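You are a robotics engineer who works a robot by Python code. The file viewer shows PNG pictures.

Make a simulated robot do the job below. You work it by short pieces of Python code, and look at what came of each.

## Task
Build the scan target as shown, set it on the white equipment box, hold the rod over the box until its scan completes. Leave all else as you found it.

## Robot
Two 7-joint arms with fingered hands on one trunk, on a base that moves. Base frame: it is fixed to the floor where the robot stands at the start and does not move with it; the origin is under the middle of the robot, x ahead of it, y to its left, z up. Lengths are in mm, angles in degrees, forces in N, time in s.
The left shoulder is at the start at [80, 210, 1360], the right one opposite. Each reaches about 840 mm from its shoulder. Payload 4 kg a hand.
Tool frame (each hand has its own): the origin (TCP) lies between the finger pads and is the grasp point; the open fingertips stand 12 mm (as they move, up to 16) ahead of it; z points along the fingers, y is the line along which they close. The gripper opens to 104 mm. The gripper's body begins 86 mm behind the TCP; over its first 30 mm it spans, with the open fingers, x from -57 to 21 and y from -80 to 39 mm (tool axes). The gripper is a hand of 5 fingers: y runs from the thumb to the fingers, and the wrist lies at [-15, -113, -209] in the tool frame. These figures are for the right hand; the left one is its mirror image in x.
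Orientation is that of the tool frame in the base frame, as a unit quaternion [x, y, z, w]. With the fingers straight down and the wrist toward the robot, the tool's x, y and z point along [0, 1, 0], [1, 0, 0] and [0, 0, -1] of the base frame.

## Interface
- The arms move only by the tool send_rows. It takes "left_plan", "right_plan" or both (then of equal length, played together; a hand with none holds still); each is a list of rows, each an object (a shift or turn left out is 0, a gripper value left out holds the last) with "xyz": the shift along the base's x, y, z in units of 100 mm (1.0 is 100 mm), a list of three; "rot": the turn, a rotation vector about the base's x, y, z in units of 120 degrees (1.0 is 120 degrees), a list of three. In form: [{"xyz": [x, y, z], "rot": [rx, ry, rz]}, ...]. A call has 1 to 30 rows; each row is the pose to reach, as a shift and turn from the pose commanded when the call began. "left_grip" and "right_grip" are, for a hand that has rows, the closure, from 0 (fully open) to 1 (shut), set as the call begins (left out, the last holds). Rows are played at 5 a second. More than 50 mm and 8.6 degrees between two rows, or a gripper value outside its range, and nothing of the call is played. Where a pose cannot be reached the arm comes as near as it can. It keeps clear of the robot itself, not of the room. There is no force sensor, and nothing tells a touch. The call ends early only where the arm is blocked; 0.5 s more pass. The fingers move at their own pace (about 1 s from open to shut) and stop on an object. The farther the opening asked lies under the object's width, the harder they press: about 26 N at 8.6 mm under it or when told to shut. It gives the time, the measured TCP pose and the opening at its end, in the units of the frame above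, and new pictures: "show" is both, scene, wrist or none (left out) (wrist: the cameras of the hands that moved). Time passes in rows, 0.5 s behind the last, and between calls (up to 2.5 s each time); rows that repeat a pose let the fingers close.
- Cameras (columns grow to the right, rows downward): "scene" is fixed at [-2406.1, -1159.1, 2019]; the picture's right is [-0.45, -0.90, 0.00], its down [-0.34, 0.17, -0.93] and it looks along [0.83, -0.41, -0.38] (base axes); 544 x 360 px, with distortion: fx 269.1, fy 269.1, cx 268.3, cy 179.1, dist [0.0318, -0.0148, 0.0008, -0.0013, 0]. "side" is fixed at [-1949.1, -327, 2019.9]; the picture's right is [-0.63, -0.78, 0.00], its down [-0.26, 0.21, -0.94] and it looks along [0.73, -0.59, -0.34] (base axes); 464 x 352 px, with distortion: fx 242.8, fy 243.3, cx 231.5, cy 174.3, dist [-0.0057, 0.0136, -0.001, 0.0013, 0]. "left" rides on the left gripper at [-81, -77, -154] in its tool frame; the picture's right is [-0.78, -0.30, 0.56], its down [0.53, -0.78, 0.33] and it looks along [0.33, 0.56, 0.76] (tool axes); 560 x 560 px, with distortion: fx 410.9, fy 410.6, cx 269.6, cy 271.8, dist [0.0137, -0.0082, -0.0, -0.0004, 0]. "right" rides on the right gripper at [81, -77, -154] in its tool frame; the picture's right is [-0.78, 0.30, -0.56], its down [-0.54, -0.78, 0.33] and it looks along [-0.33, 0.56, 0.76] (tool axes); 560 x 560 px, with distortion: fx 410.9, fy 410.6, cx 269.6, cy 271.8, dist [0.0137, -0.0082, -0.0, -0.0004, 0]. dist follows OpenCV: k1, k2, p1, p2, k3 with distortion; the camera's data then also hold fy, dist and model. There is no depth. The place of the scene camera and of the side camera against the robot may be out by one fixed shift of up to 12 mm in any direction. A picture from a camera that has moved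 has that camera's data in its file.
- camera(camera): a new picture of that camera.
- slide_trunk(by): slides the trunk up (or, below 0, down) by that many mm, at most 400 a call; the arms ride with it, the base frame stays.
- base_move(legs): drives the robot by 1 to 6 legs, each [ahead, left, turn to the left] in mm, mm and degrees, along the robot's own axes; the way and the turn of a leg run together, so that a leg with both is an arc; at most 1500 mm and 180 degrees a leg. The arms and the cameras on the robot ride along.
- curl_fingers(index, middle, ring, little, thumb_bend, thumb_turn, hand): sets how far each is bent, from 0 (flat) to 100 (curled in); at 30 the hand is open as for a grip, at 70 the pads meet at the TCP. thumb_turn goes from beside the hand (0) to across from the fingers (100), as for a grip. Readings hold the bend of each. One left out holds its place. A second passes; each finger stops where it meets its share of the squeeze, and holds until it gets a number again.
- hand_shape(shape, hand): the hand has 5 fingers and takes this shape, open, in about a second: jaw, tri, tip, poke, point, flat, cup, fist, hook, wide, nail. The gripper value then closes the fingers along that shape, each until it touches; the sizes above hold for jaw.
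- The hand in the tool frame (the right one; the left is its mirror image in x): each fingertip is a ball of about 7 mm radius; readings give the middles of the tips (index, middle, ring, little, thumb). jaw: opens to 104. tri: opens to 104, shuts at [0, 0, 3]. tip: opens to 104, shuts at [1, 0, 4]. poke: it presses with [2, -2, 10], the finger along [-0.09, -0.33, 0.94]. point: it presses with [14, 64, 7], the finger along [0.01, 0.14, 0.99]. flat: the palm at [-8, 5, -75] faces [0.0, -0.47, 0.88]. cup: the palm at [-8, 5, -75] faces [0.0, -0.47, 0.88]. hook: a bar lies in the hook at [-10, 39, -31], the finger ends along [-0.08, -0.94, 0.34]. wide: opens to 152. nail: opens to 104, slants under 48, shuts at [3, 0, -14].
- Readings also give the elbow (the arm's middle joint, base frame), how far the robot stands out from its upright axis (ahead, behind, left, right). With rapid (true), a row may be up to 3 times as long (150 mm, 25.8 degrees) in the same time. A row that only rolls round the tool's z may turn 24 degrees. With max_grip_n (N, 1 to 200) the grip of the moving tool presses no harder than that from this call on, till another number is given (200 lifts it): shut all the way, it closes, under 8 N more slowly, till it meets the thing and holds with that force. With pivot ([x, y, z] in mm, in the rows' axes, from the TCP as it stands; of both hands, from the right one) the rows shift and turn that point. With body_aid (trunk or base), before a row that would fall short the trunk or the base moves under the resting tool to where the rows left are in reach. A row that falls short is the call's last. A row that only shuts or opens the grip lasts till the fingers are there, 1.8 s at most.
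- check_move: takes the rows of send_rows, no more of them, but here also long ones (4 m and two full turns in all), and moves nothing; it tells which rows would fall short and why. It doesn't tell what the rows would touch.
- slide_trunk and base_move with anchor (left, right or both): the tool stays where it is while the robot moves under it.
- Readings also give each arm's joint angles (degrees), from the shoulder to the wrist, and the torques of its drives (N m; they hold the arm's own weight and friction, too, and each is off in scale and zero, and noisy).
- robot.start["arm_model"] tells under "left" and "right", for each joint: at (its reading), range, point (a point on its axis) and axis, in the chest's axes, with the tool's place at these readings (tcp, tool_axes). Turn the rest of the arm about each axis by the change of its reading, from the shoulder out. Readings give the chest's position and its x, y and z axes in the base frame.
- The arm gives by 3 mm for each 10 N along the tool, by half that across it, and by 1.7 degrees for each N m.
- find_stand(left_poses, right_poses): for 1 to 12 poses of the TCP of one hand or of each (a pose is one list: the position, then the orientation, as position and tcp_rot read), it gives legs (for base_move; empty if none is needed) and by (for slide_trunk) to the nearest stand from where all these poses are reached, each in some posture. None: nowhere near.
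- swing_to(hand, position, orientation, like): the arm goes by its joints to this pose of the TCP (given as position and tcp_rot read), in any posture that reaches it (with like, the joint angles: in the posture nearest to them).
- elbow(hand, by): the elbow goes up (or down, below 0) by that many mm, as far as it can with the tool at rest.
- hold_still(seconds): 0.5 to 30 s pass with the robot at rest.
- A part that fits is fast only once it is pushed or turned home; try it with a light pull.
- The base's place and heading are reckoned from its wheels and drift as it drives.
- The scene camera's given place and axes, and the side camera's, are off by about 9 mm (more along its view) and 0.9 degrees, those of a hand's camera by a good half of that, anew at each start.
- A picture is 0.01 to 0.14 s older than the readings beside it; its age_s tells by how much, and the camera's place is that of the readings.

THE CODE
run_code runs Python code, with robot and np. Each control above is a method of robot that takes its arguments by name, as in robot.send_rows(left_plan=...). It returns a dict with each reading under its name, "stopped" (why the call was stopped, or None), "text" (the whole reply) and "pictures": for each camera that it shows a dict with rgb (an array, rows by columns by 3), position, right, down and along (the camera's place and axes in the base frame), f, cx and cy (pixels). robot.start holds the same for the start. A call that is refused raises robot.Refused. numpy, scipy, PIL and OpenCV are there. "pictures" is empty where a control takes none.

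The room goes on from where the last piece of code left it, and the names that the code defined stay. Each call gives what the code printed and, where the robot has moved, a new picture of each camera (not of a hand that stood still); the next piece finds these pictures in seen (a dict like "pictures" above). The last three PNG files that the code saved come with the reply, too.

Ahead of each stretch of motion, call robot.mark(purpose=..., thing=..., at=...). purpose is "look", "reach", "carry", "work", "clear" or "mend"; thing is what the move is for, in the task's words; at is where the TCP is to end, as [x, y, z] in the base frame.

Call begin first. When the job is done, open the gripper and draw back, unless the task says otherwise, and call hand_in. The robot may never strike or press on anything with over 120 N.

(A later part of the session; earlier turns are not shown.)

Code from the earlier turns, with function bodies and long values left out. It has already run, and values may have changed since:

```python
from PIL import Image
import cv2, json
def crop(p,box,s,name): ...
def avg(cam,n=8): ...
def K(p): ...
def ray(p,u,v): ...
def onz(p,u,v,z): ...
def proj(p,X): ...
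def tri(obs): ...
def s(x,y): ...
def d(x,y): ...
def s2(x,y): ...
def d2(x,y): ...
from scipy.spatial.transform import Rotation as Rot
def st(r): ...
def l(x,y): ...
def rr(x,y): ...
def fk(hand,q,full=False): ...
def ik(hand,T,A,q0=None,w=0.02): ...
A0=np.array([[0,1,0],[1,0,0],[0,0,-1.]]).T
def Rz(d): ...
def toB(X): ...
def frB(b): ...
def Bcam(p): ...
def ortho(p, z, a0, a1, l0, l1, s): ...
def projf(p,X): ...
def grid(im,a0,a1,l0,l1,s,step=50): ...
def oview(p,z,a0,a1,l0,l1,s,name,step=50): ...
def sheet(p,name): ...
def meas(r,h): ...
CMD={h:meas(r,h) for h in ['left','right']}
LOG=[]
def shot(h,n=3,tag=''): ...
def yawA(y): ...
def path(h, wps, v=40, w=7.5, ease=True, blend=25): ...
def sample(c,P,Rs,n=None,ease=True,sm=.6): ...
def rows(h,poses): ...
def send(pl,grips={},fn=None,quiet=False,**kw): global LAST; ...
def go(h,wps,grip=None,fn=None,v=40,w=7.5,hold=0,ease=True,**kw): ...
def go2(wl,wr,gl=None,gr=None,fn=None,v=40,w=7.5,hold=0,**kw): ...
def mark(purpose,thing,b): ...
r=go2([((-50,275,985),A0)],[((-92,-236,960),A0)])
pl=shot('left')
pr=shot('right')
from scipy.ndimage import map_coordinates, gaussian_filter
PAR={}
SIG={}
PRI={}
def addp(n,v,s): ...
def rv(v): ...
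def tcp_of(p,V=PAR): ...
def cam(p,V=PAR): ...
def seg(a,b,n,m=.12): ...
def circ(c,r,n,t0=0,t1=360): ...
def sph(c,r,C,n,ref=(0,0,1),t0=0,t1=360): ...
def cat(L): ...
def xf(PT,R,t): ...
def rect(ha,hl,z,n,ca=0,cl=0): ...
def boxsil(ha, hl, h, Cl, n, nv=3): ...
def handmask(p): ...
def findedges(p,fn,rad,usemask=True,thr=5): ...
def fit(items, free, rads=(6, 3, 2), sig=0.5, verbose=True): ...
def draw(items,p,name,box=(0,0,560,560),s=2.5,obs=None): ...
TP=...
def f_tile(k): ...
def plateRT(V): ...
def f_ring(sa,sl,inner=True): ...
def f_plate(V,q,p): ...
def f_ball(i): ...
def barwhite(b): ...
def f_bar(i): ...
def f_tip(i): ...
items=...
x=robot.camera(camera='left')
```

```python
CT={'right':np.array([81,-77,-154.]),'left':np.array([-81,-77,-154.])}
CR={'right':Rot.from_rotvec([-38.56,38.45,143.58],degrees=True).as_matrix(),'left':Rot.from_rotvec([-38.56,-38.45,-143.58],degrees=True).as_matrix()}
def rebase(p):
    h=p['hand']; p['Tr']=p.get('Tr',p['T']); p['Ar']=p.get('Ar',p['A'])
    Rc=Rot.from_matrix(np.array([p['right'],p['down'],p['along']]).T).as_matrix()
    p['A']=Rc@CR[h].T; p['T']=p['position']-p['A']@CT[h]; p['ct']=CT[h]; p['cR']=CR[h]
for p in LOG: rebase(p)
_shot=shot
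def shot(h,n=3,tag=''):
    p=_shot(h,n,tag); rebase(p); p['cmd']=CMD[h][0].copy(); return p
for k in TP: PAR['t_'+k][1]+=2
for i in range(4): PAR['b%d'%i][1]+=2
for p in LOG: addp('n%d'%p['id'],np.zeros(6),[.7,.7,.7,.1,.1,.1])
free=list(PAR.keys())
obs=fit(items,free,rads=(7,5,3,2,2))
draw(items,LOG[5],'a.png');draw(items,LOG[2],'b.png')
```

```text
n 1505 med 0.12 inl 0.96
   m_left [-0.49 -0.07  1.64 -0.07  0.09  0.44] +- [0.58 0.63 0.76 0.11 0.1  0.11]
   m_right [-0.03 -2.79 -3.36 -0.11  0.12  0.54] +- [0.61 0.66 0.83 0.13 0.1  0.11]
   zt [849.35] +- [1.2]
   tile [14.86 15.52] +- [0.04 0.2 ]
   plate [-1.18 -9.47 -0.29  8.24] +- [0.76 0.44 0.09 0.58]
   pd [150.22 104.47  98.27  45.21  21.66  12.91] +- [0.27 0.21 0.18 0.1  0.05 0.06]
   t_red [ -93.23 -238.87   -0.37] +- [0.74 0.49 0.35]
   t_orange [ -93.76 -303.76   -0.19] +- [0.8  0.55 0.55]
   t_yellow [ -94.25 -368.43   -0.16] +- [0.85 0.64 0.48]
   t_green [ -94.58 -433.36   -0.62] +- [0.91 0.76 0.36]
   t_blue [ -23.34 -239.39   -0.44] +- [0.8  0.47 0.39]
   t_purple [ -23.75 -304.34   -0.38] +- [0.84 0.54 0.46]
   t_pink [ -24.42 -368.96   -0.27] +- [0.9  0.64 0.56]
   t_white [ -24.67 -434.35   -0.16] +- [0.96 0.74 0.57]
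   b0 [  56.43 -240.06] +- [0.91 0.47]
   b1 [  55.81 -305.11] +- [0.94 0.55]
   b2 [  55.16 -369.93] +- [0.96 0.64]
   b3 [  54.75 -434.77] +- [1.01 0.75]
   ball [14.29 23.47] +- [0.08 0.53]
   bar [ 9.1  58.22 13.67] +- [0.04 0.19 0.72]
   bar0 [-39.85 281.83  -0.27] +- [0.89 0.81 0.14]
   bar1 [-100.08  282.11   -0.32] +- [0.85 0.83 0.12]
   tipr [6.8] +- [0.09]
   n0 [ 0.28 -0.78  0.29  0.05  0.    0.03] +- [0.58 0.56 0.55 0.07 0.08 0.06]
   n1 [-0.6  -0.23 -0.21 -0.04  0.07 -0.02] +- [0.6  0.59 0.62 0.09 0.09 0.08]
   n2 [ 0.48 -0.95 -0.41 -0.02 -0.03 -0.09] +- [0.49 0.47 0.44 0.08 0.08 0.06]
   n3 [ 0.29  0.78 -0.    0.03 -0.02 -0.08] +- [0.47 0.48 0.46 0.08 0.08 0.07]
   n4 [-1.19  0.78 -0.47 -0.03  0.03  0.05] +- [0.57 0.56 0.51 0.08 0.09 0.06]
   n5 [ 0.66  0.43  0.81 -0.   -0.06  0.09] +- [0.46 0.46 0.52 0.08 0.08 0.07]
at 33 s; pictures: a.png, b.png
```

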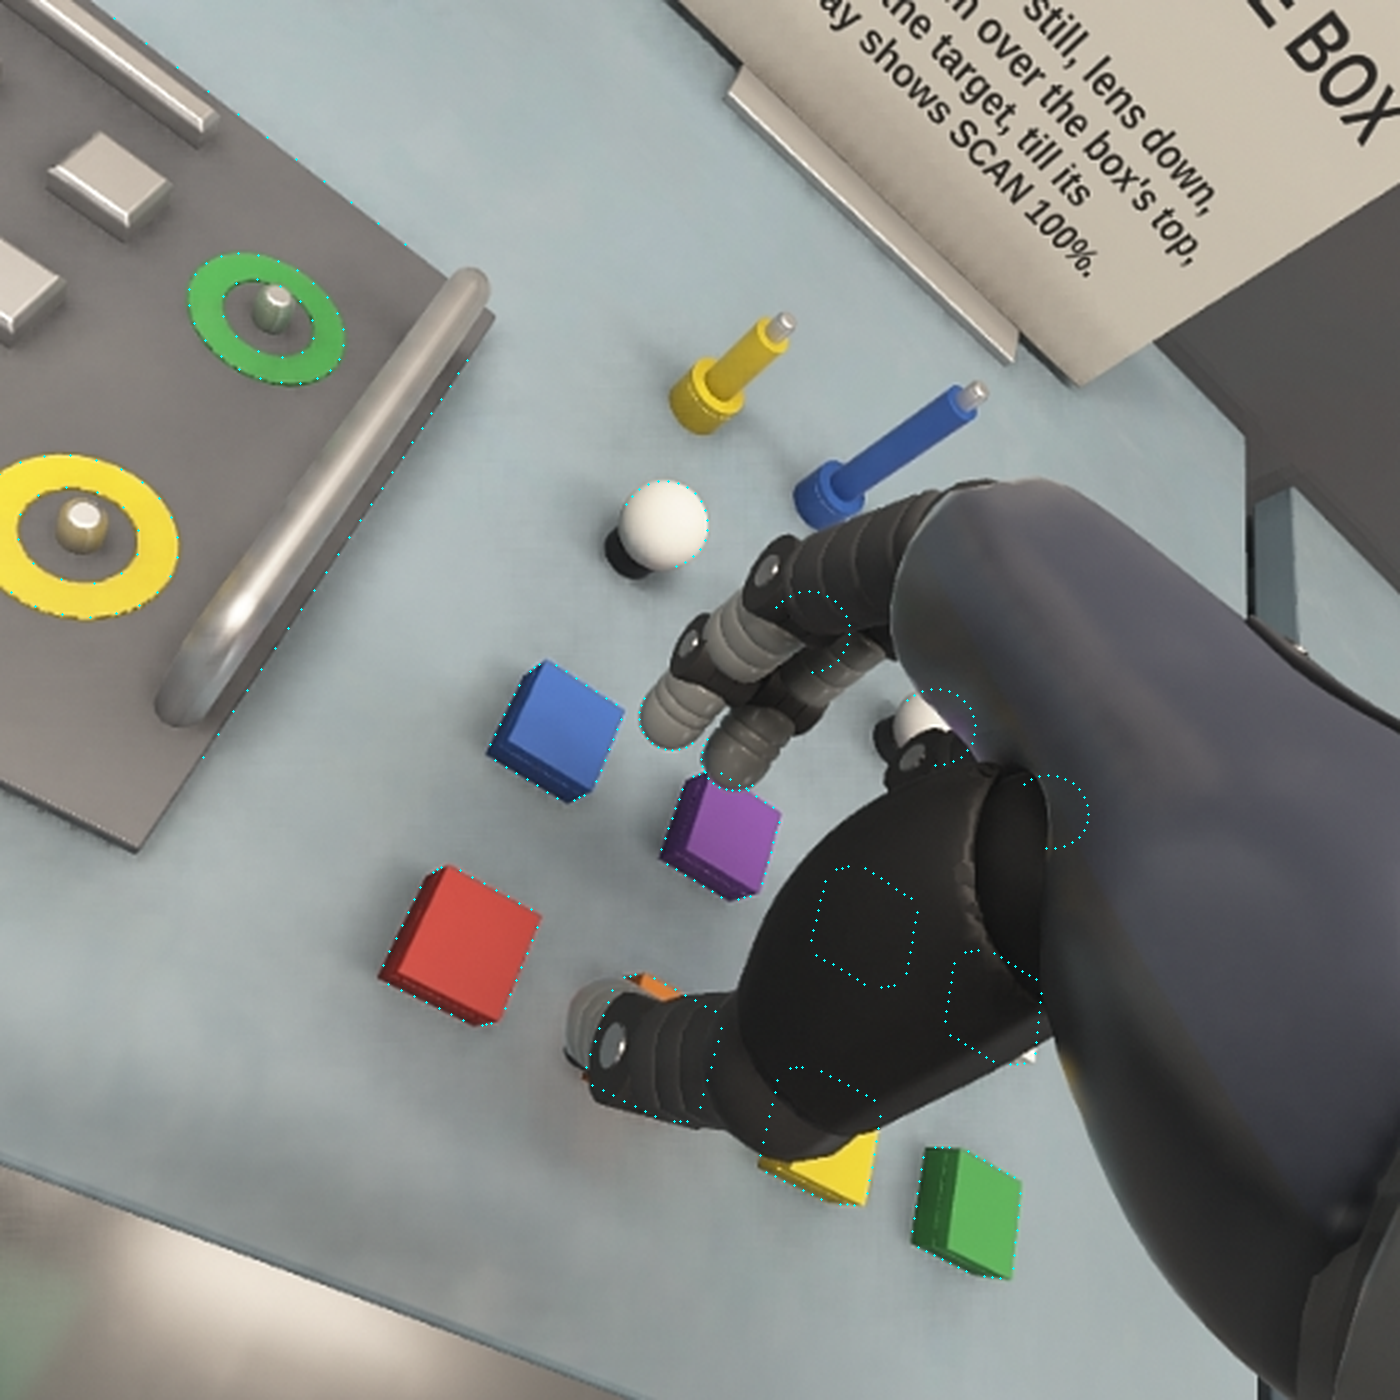

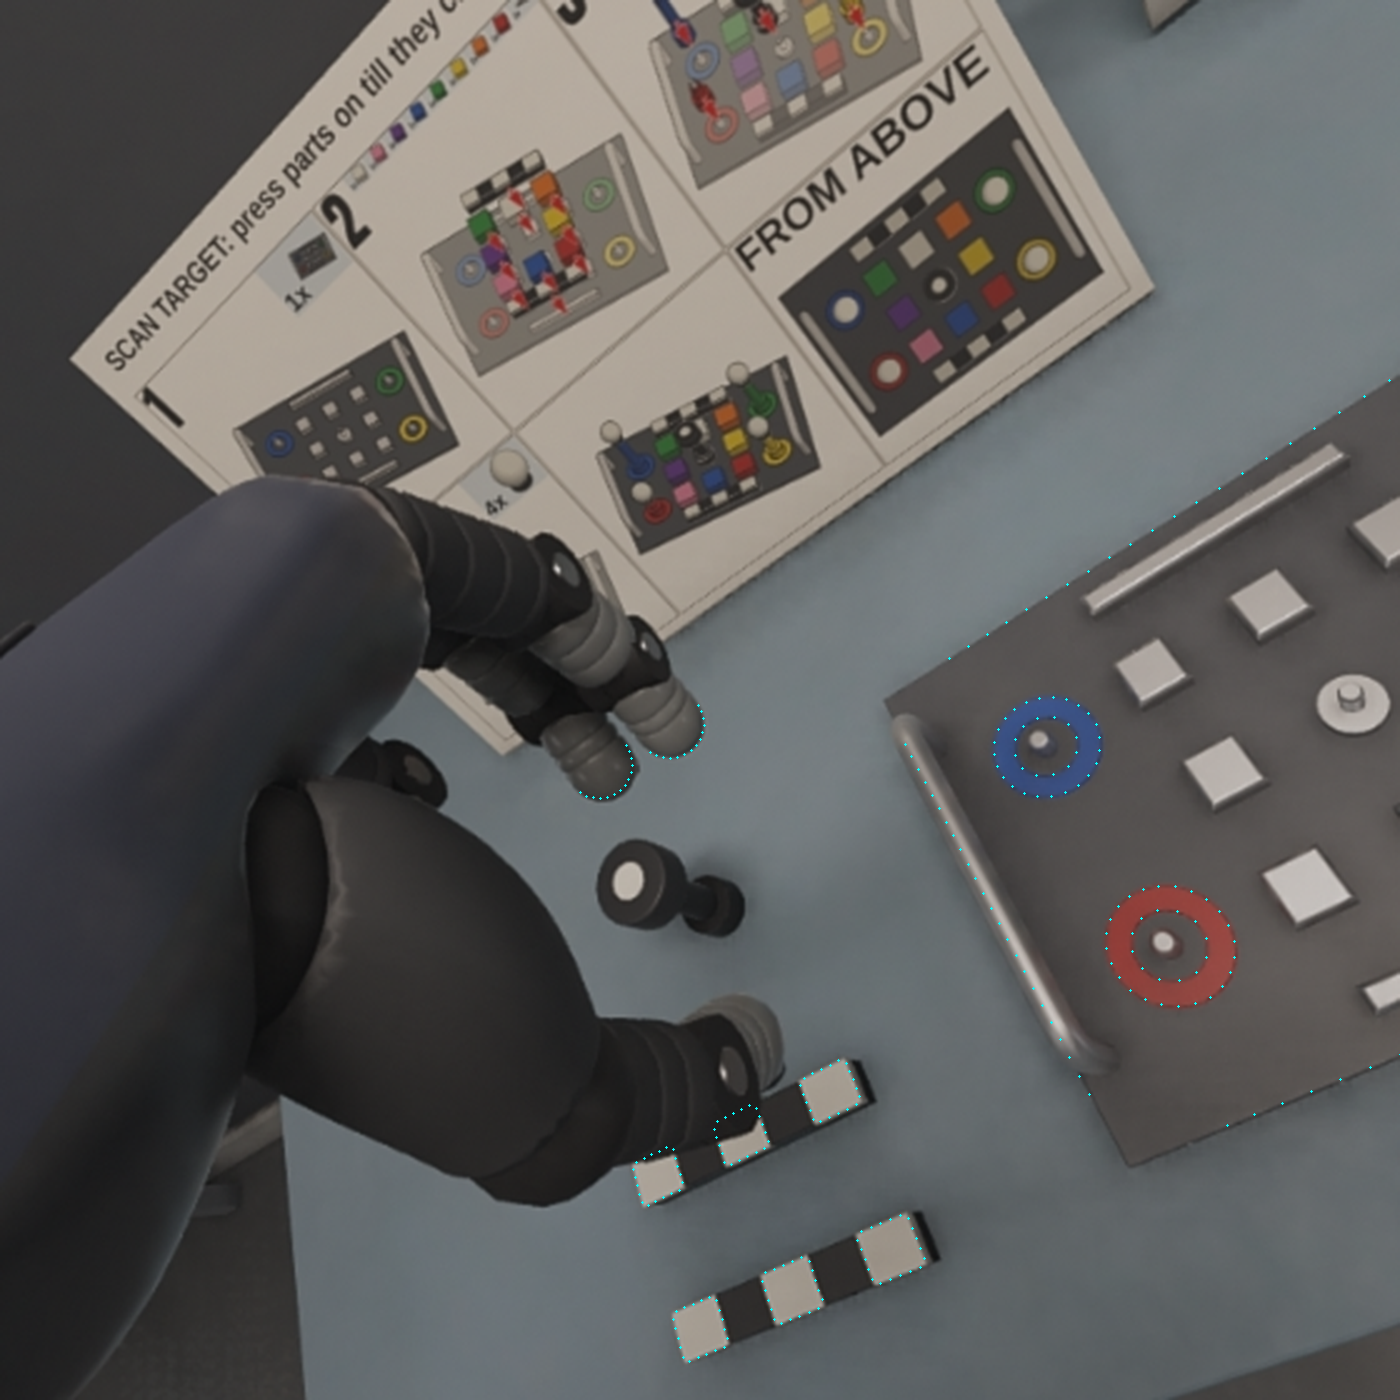

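```python
addp('boss',[48.5,48.5,10,7],[1,1,1,3]); addp('rail',[88,53,4,7],[2,2,1,3])
def f_boss(i,j):
    def f(V,q,p):
        R,c=plateRT(V); b=V['boss']; c=c+R@np.array([i*b[0],j*b[1],b[3]])
        return xf(boxsil(b[2],b[2],b[3],R.T@(q['position']-c),5,0),R,c)
    return f
def f_rail(i):
    def f(V,q,p):
        R,c=plateRT(V); b=V['rail']; c=c+R@np.array([i*b[0],0,b[3]])
        return xf(boxsil(b[2],b[1],b[3],R.T@(q['position']-c),10,0),R,c)
    return f
BIJ=[(i,j) for i in (-1,0,1) for j in (-1,0,1) if (i,j)!=(0,0)]
it2=[]
for p in LOG: it2+=[(p,f_boss(*ij)) for ij in BIJ]+[(p,f_rail(i)) for i in (-1,1)]
obs=fit(it2,['boss','rail'],rads=(3,2,2))
draw(it2,LOG[5],'a.png',(0,0,160,260),5.4);draw(it2,LOG[2],'b.png',(400,160,560,420),5.4)
crop(LOG[5],(0,0,160,260),5.4,'c.png')
```

```text
n 413 med 0.25 inl 0.84
   boss [48.17 48.01  8.98  8.61] +- [0.07 0.06 0.05 0.18]
   rail [87.28 52.29  2.89  9.03] +- [0.12 0.08 0.13 0.3 ]
at 33 s; pictures: a.png, b.png, c.png
```

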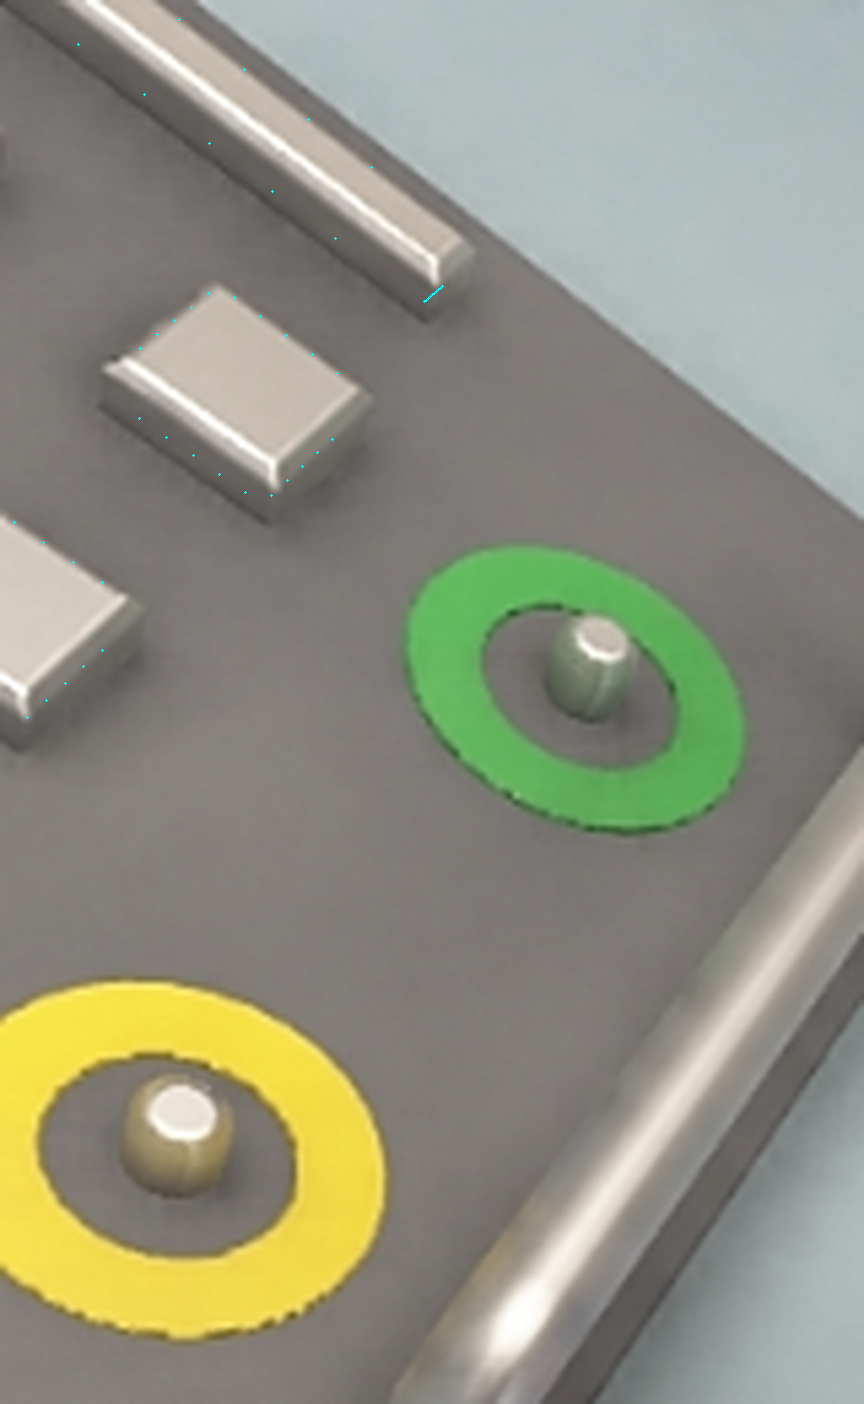

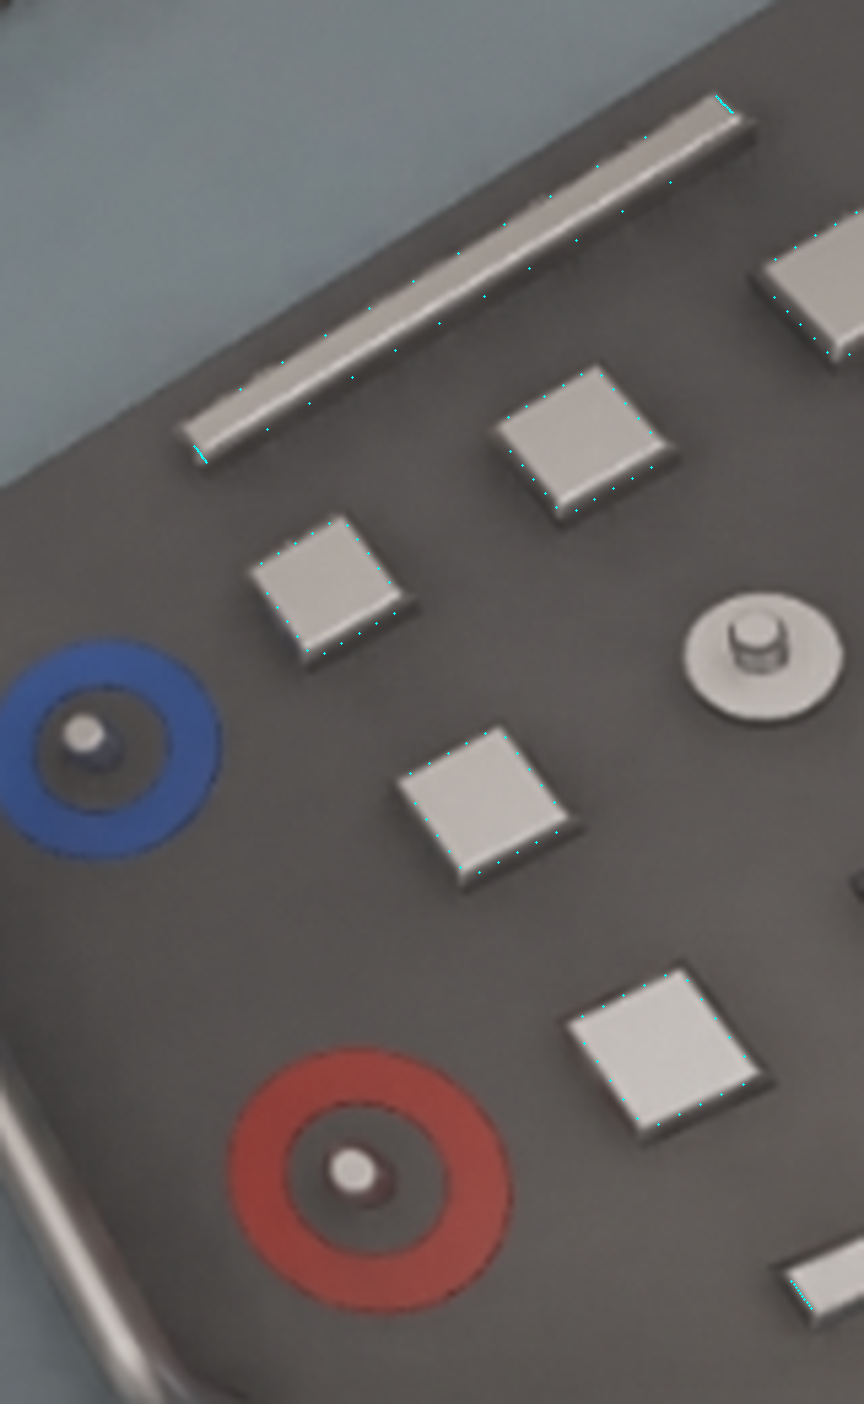

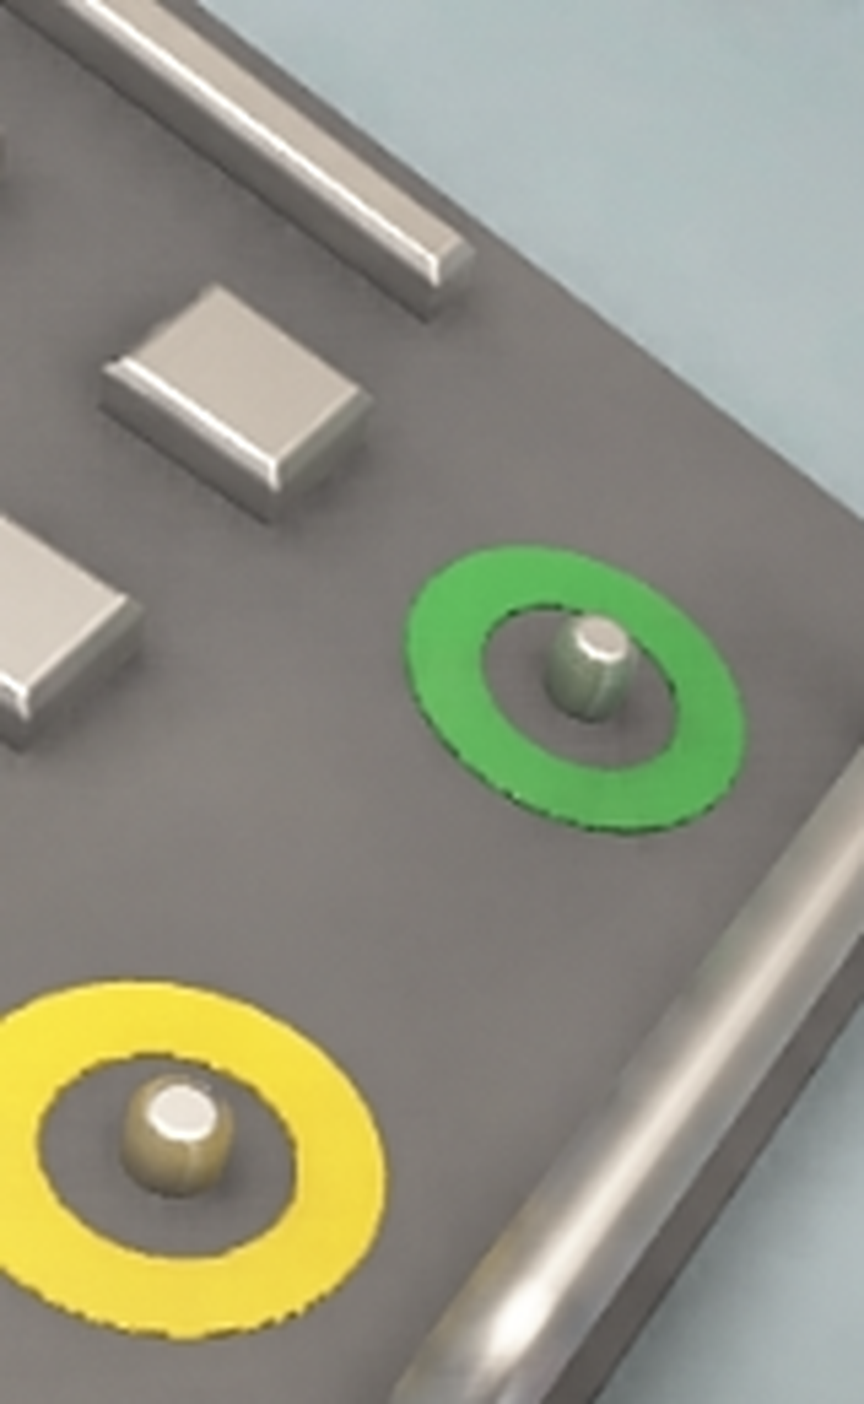

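```python
def sideview(p,x,name,s=8,y0=-70,y1=80,z0=-80,z1=30):
    q=cam(p);T,A=tcp_of(p)
    Y,Z_=np.meshgrid(np.arange(y0,y1,1/s),np.arange(z0,z1,1/s)); X=T+np.c_[np.full(Y.size,x),Y.ravel(),Z_.ravel()]@A.T
    uv=projf(q,X).reshape(Y.shape+(2,)).astype(np.float32); im=cv2.remap(p['rgb'],uv[...,0],uv[...,1],cv2.INTER_CUBIC)
    for y in range(y0,y1,10):
        for z in range(z0,z1,10): cv2.circle(im,(int((y-y0)*s),int((z-z0)*s)),4 if y==0 or z==0 else 2,(255,255,0),-1)
    for t in p['tips']: cv2.circle(im,(int((t[1]-y0)*s),int((t[2]-z0)*s)),7*s,(255,0,0),1)
    Image.fromarray(im).save(name)
sideview(LOG[5],7,'a.png');sideview(LOG[5],0,'b.png')
```

```text
at 33 s; pictures: a.png, b.png
```

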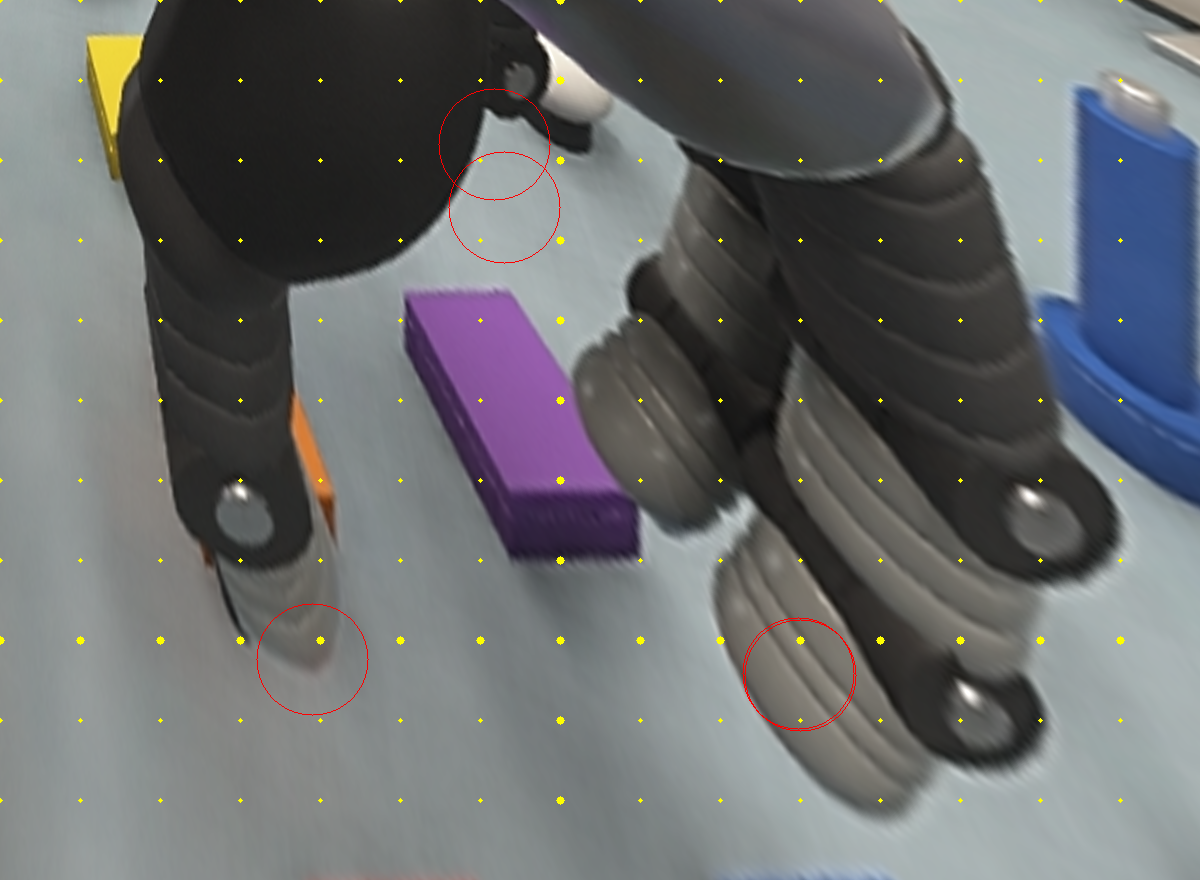

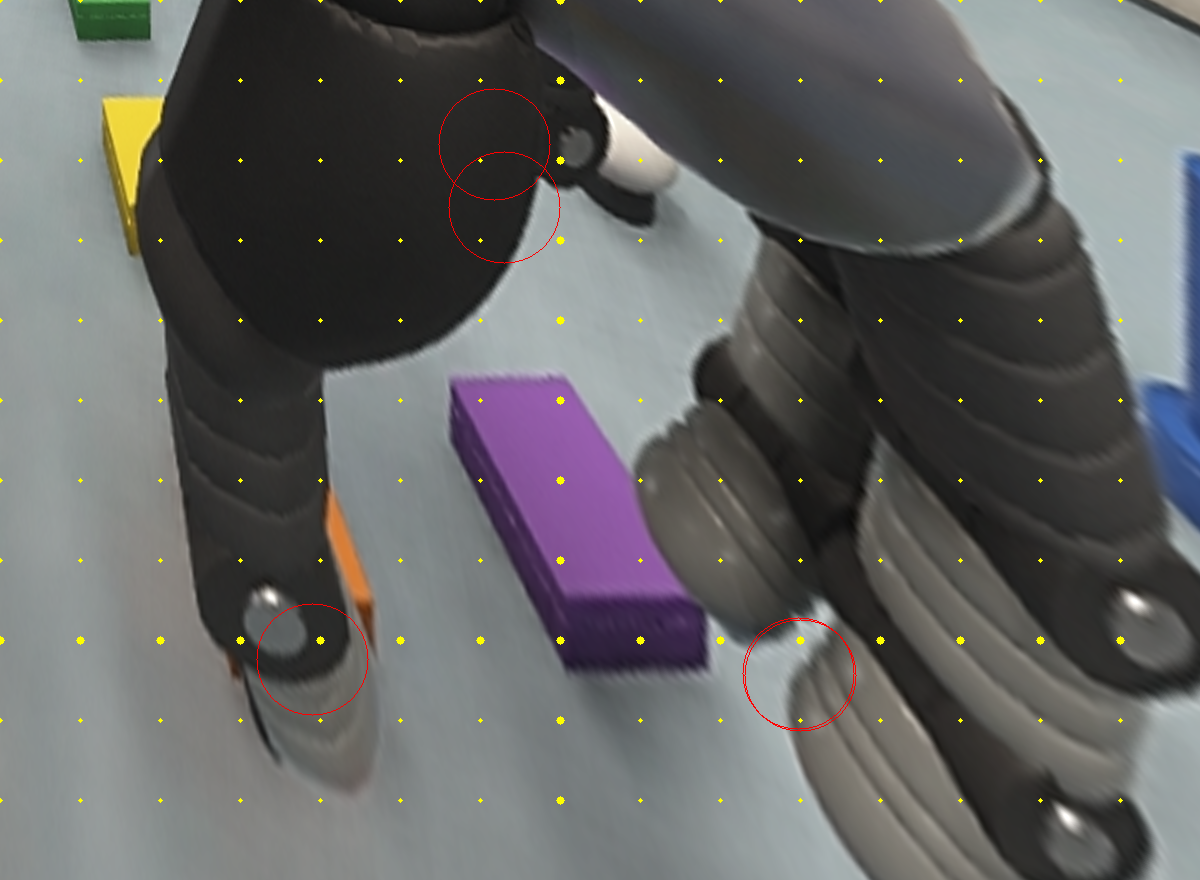

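```python
for p,c in [(LOG[2],(-50,130,1130)),(LOG[3],(-80,-300,1100)),(LOG[4],(-50,275,985)),(LOG[5],(-92,-236,960))]:
    p['cmd']=np.array(c,float); T,A=tcp_of(p); print(p['hand'],T-p['cmd'],p['Tr']-p['cmd'],Rot.from_matrix(A@A0.T).as_rotvec(degrees=True))
OFF={'right':np.array([.2,.9,.6]),'left':np.array([0,1.,-1.5])}
YB=-0.3
t=PAR['t_red']; g=np.array([t[0]+.5,t[1]+.8,863.5])-OFF['right']
mark('reach','red tile',g)
r=go('right',[(g+[0,0,25],yawA(YB),30),(g,None,12)])
p6=shot('right',tag='pre red')
def scene_items(p,tiles=(),balls=range(4)):
    return [(p,f_tile(k)) for k in tiles]+[(p,f_ball(i)) for i in balls]+[(p,f_ring(a,b)) for a in (-1,1) for b in (-1,1)]+[(p,f_plate)]
it=scene_items(p6,list(TP)); obs=fit(it,['n%d'%p6['id']],rads=(6,3,2)); items+=it
print(tcp_of(p6)[0]-p6['cmd'],tcp_of(p6)[0]); draw(it,p6,'a.png')
```

```text
left [-0.27  2.3  -1.95] [-1.01  2.16  0.  ] [0.09 0.12 0.03]
right [0.06 1.07 0.82] [0.11 0.32 1.5 ] [ 0.13  0.01 -0.16]
left [ 0.75  1.74 -3.57] [-0.25  0.86 -2.2 ] [0.05 0.1  0.05]
right [-0.44  0.59  0.49] [-0.5   1.31  0.1 ] [-0.01  0.12 -0.13]
right at [ -94.1 -237.   865.8] err [-1.2  2.   2.9] rot err [0.1  0.12 0.29] open 46.3
n 160 med 0.22 inl 0.94
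   n6 [ 1.82  0.6   0.78 -0.07  0.14  0.01] +- [0.08 0.06 0.11 0.05 0.05 0.03]
[0.07 1.86 2.75] [ -92.85 -237.1   865.65]
at 35 s; pictures: scene, right, side, a.png
```

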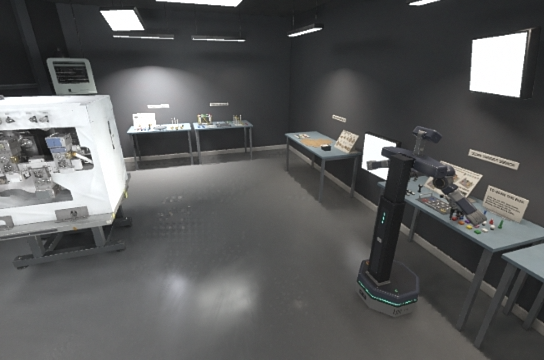

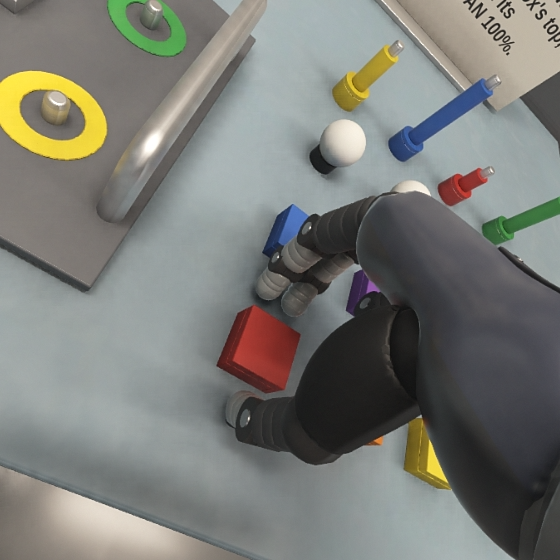

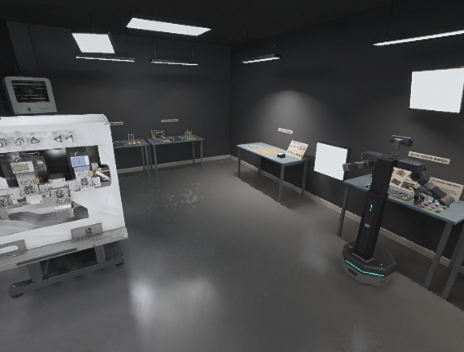

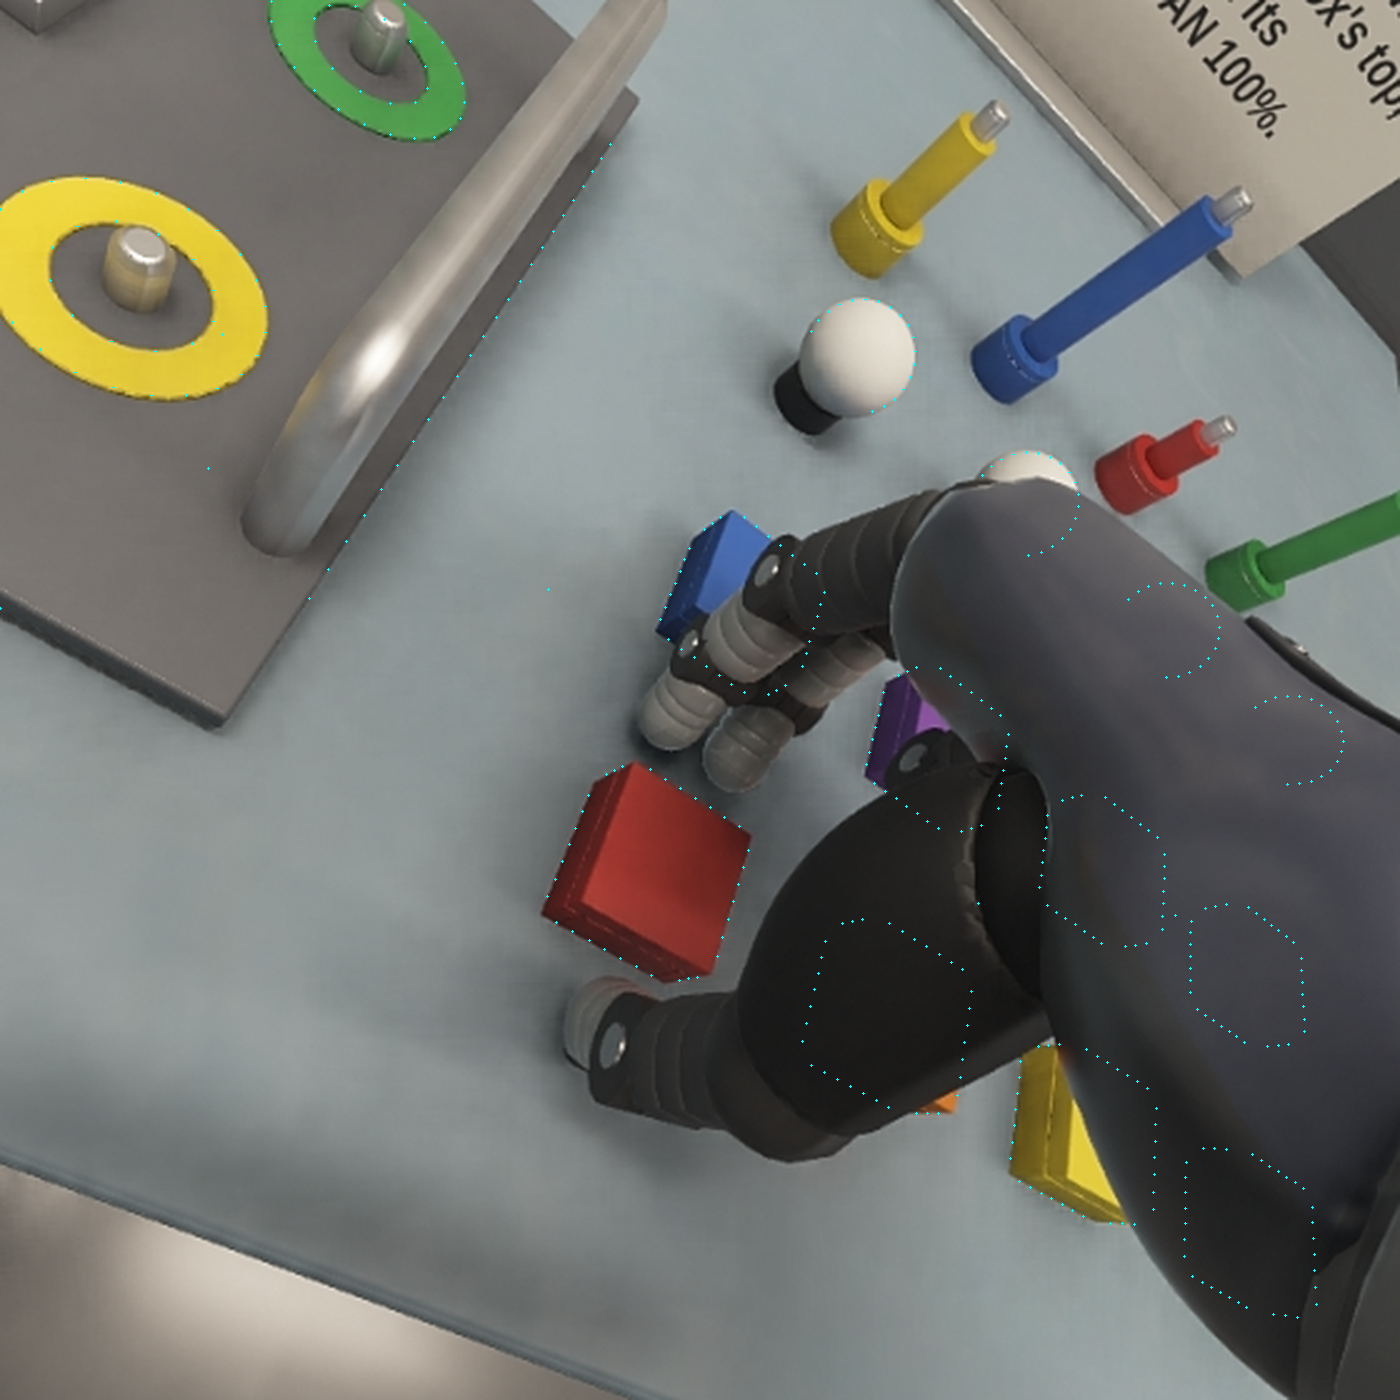

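```python
g=CMD['right'][0]+[0,-.7,-2]
r=go('right',[(g,None)],grip=1.0,hold=2)
print(r['right_fingertips'],r['right_bend'])
p7=shot('right',tag='grip red')
it=scene_items(p7,[k for k in TP if k!='red']); obs=fit(it,['n%d'%p7['id']],rads=(6,3,2)); items+=it
print(tcp_of(p7)[0]-p7['cmd'],tcp_of(p7)[0]); draw(it+[(p7,f_tile('red'))],p7,'a.png',(180,240,380,460),6)
```

```text
right at [ -93.2 -238.6  862.3] err [-0.3  1.1  1.4] rot err [-0.01  0.11  0.29] open 27.2
[[9.5, 19.9, 4.1], [-9.8, 20.4, 4.5], [-23.9, -7.0, -54.1], [-35.3, -8.2, -62.0], [0.0, -23.0, 2.7]] [61.0, 60.0, 95.0, 96.0, 59.0, 100.0]
n 128 med 0.18 inl 0.91
   n7 [ 1.97  1.44  0.74 -0.06 -0.02  0.01] +- [0.1  0.07 0.12 0.05 0.05 0.03]
[0.04 1.77 2.11] [ -92.89 -237.89  863.01]
at 36 s; pictures: scene, right, side, a.png
```

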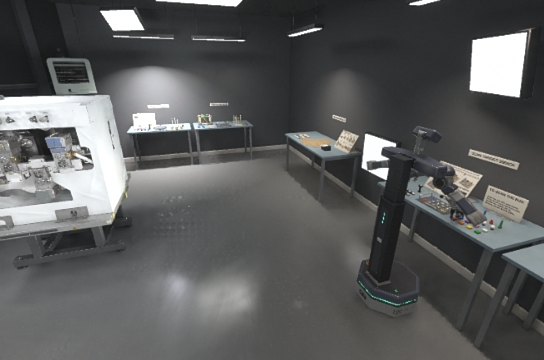

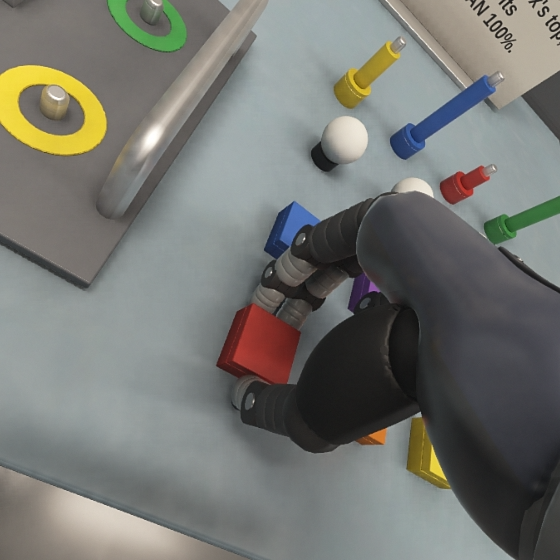

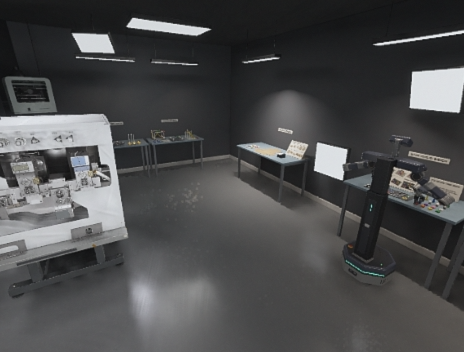

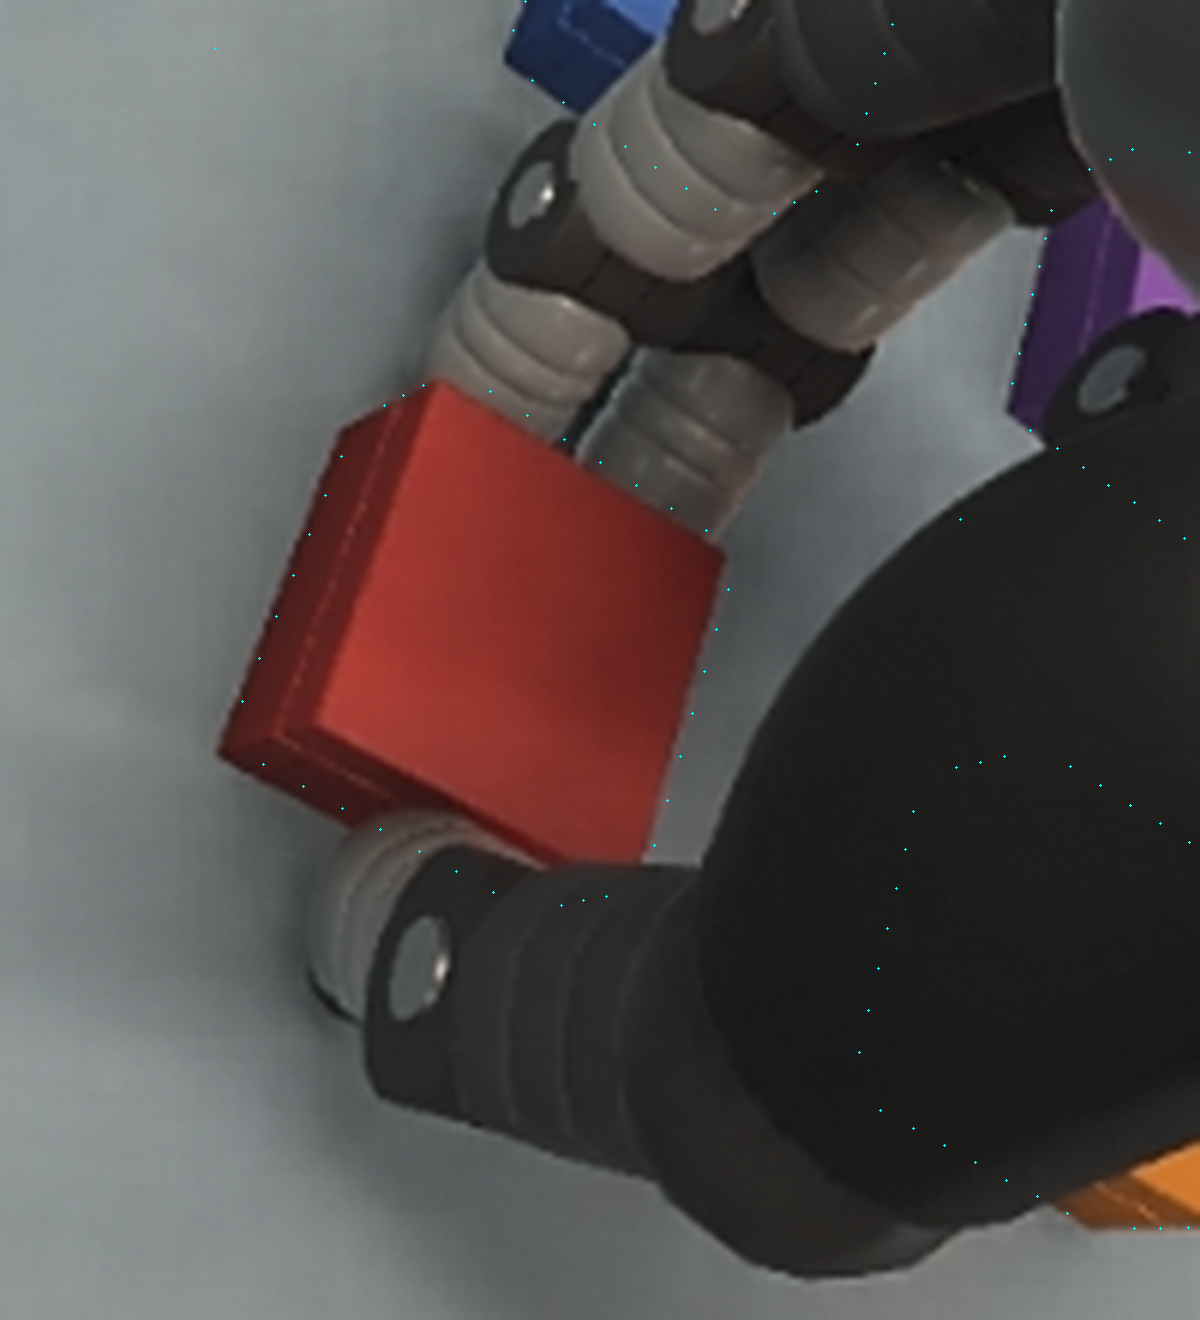

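```python
def slot(i,j): R,c=plateRT(PAR); return c+R@np.array([48.*i,48.*j,0])
def boxall(ha,hl,h,Cl,n,nv=3):
    c=np.array([(ha,hl),(ha,-hl),(-ha,-hl),(-ha,hl)],float); vis=[Cl[0]>ha,Cl[1]<-hl,Cl[0]<-ha,Cl[1]>hl]; L=[]
    for i in range(4):
        L.append(seg((*c[i],0),(*c[(i+1)%4],0),n))
        if vis[i]: L.append(seg((*c[i],-h),(*c[(i+1)%4],-h),n))
        if vis[i]!=vis[i-1]: L.append(seg((*c[i],0),(*c[i],-h),nv,.3))
    return cat(L)
def heldRT(V,p,n):
    # part frame (z up, origin at its reference point), given in the upright hand frame U (= bench axes at yaw 0)
    T,A=tcp_of(p,V); U=A@A0.T; h=V[n]; return U@rv(h[3:]),T+U@h[:3]
def f_htile(n):
    def f(V,q,p):
        R,c=heldRT(V,p,n); return xf(boxall(V['tile'][0],V['tile'][0],V['tile'][1],R.T@(q['position']-c),12),R,c)
    return f
def hname(p,v,s): n='h%d'%p['id']; addp(n,v,s); return n
n=hname(p7,[-1,-.8,2,0,0,0],[2,2,2,2,2,2]); it=[(p7,f_htile(n),False)]; fit(it,[n],rads=(4,2,2)); H0=PAR[n].copy()
print(heldRT(PAR,p7,n)[1])
OFF['right']=np.array([0,1.5,1.8])
tg=slot(-1,-1)+[0,0,15.5+13.5]-H0[:3]-OFF['right']
mark('carry','red tile',tg)
g=CMD['right'][0]
r=go('right',[(g+[0,0,45],None,25),((g[0]+8,g[1]+35,945),None),((tg[0]-8,tg[1]-40,945),None),(tg+[0,0,25],None),(tg,None,14)])
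p8=shot('right',tag='hover red')
it=scene_items(p8,[],[])+[(p8,f_boss(*ij)) for ij in BIJ if ij!=(-1,-1)]+[(p8,f_rail(i)) for i in (-1,1)]
fit(scene_items(p8,[],[]),['n%d'%p8['id']],rads=(6,3,2))
n=hname(p8,H0,[2,2,2,2,2,2]); ih=[(p8,f_htile(n),False)]; fit(ih,[n],rads=(3,2,2))
print(tcp_of(p8)[0]-p8['cmd']); R,c=heldRT(PAR,p8,n); print('tile rel slot',c-slot(-1,-1),Rot.from_matrix(R).as_rotvec(degrees=True))
draw(it+ih,p8,'a.png')
```

```text
n 71 med 0.09 inl 0.96
   h7 [-1.2  -0.39  1.53  0.16 -0.12  1.  ] +- [0.17 0.17 0.36 0.32 0.37 0.31]
[ -94.09 -238.28  864.54]
right at [-48.4 -55.  883.7] err [-0.2  3.3  0.4] rot err [-0.01  0.11  0.17] open 22.2
n 77 med 0.17 inl 1.0
   n8 [ 1.07  0.8   0.64 -0.06 -0.05  0.05] +- [0.06 0.12 0.19 0.06 0.07 0.04]
n 70 med 0.1 inl 0.91
   h8 [ 0.27  0.43  2.21 -2.33  0.52 -1.44] +- [0.18 0.17 0.37 0.33 0.41 0.29]
[0.24 3.36 0.3 ]
tile rel slot [ 1.71  2.68 28.18] [-2.37  0.53 -1.48]
at 39 s; pictures: scene, right, side, a.png
```

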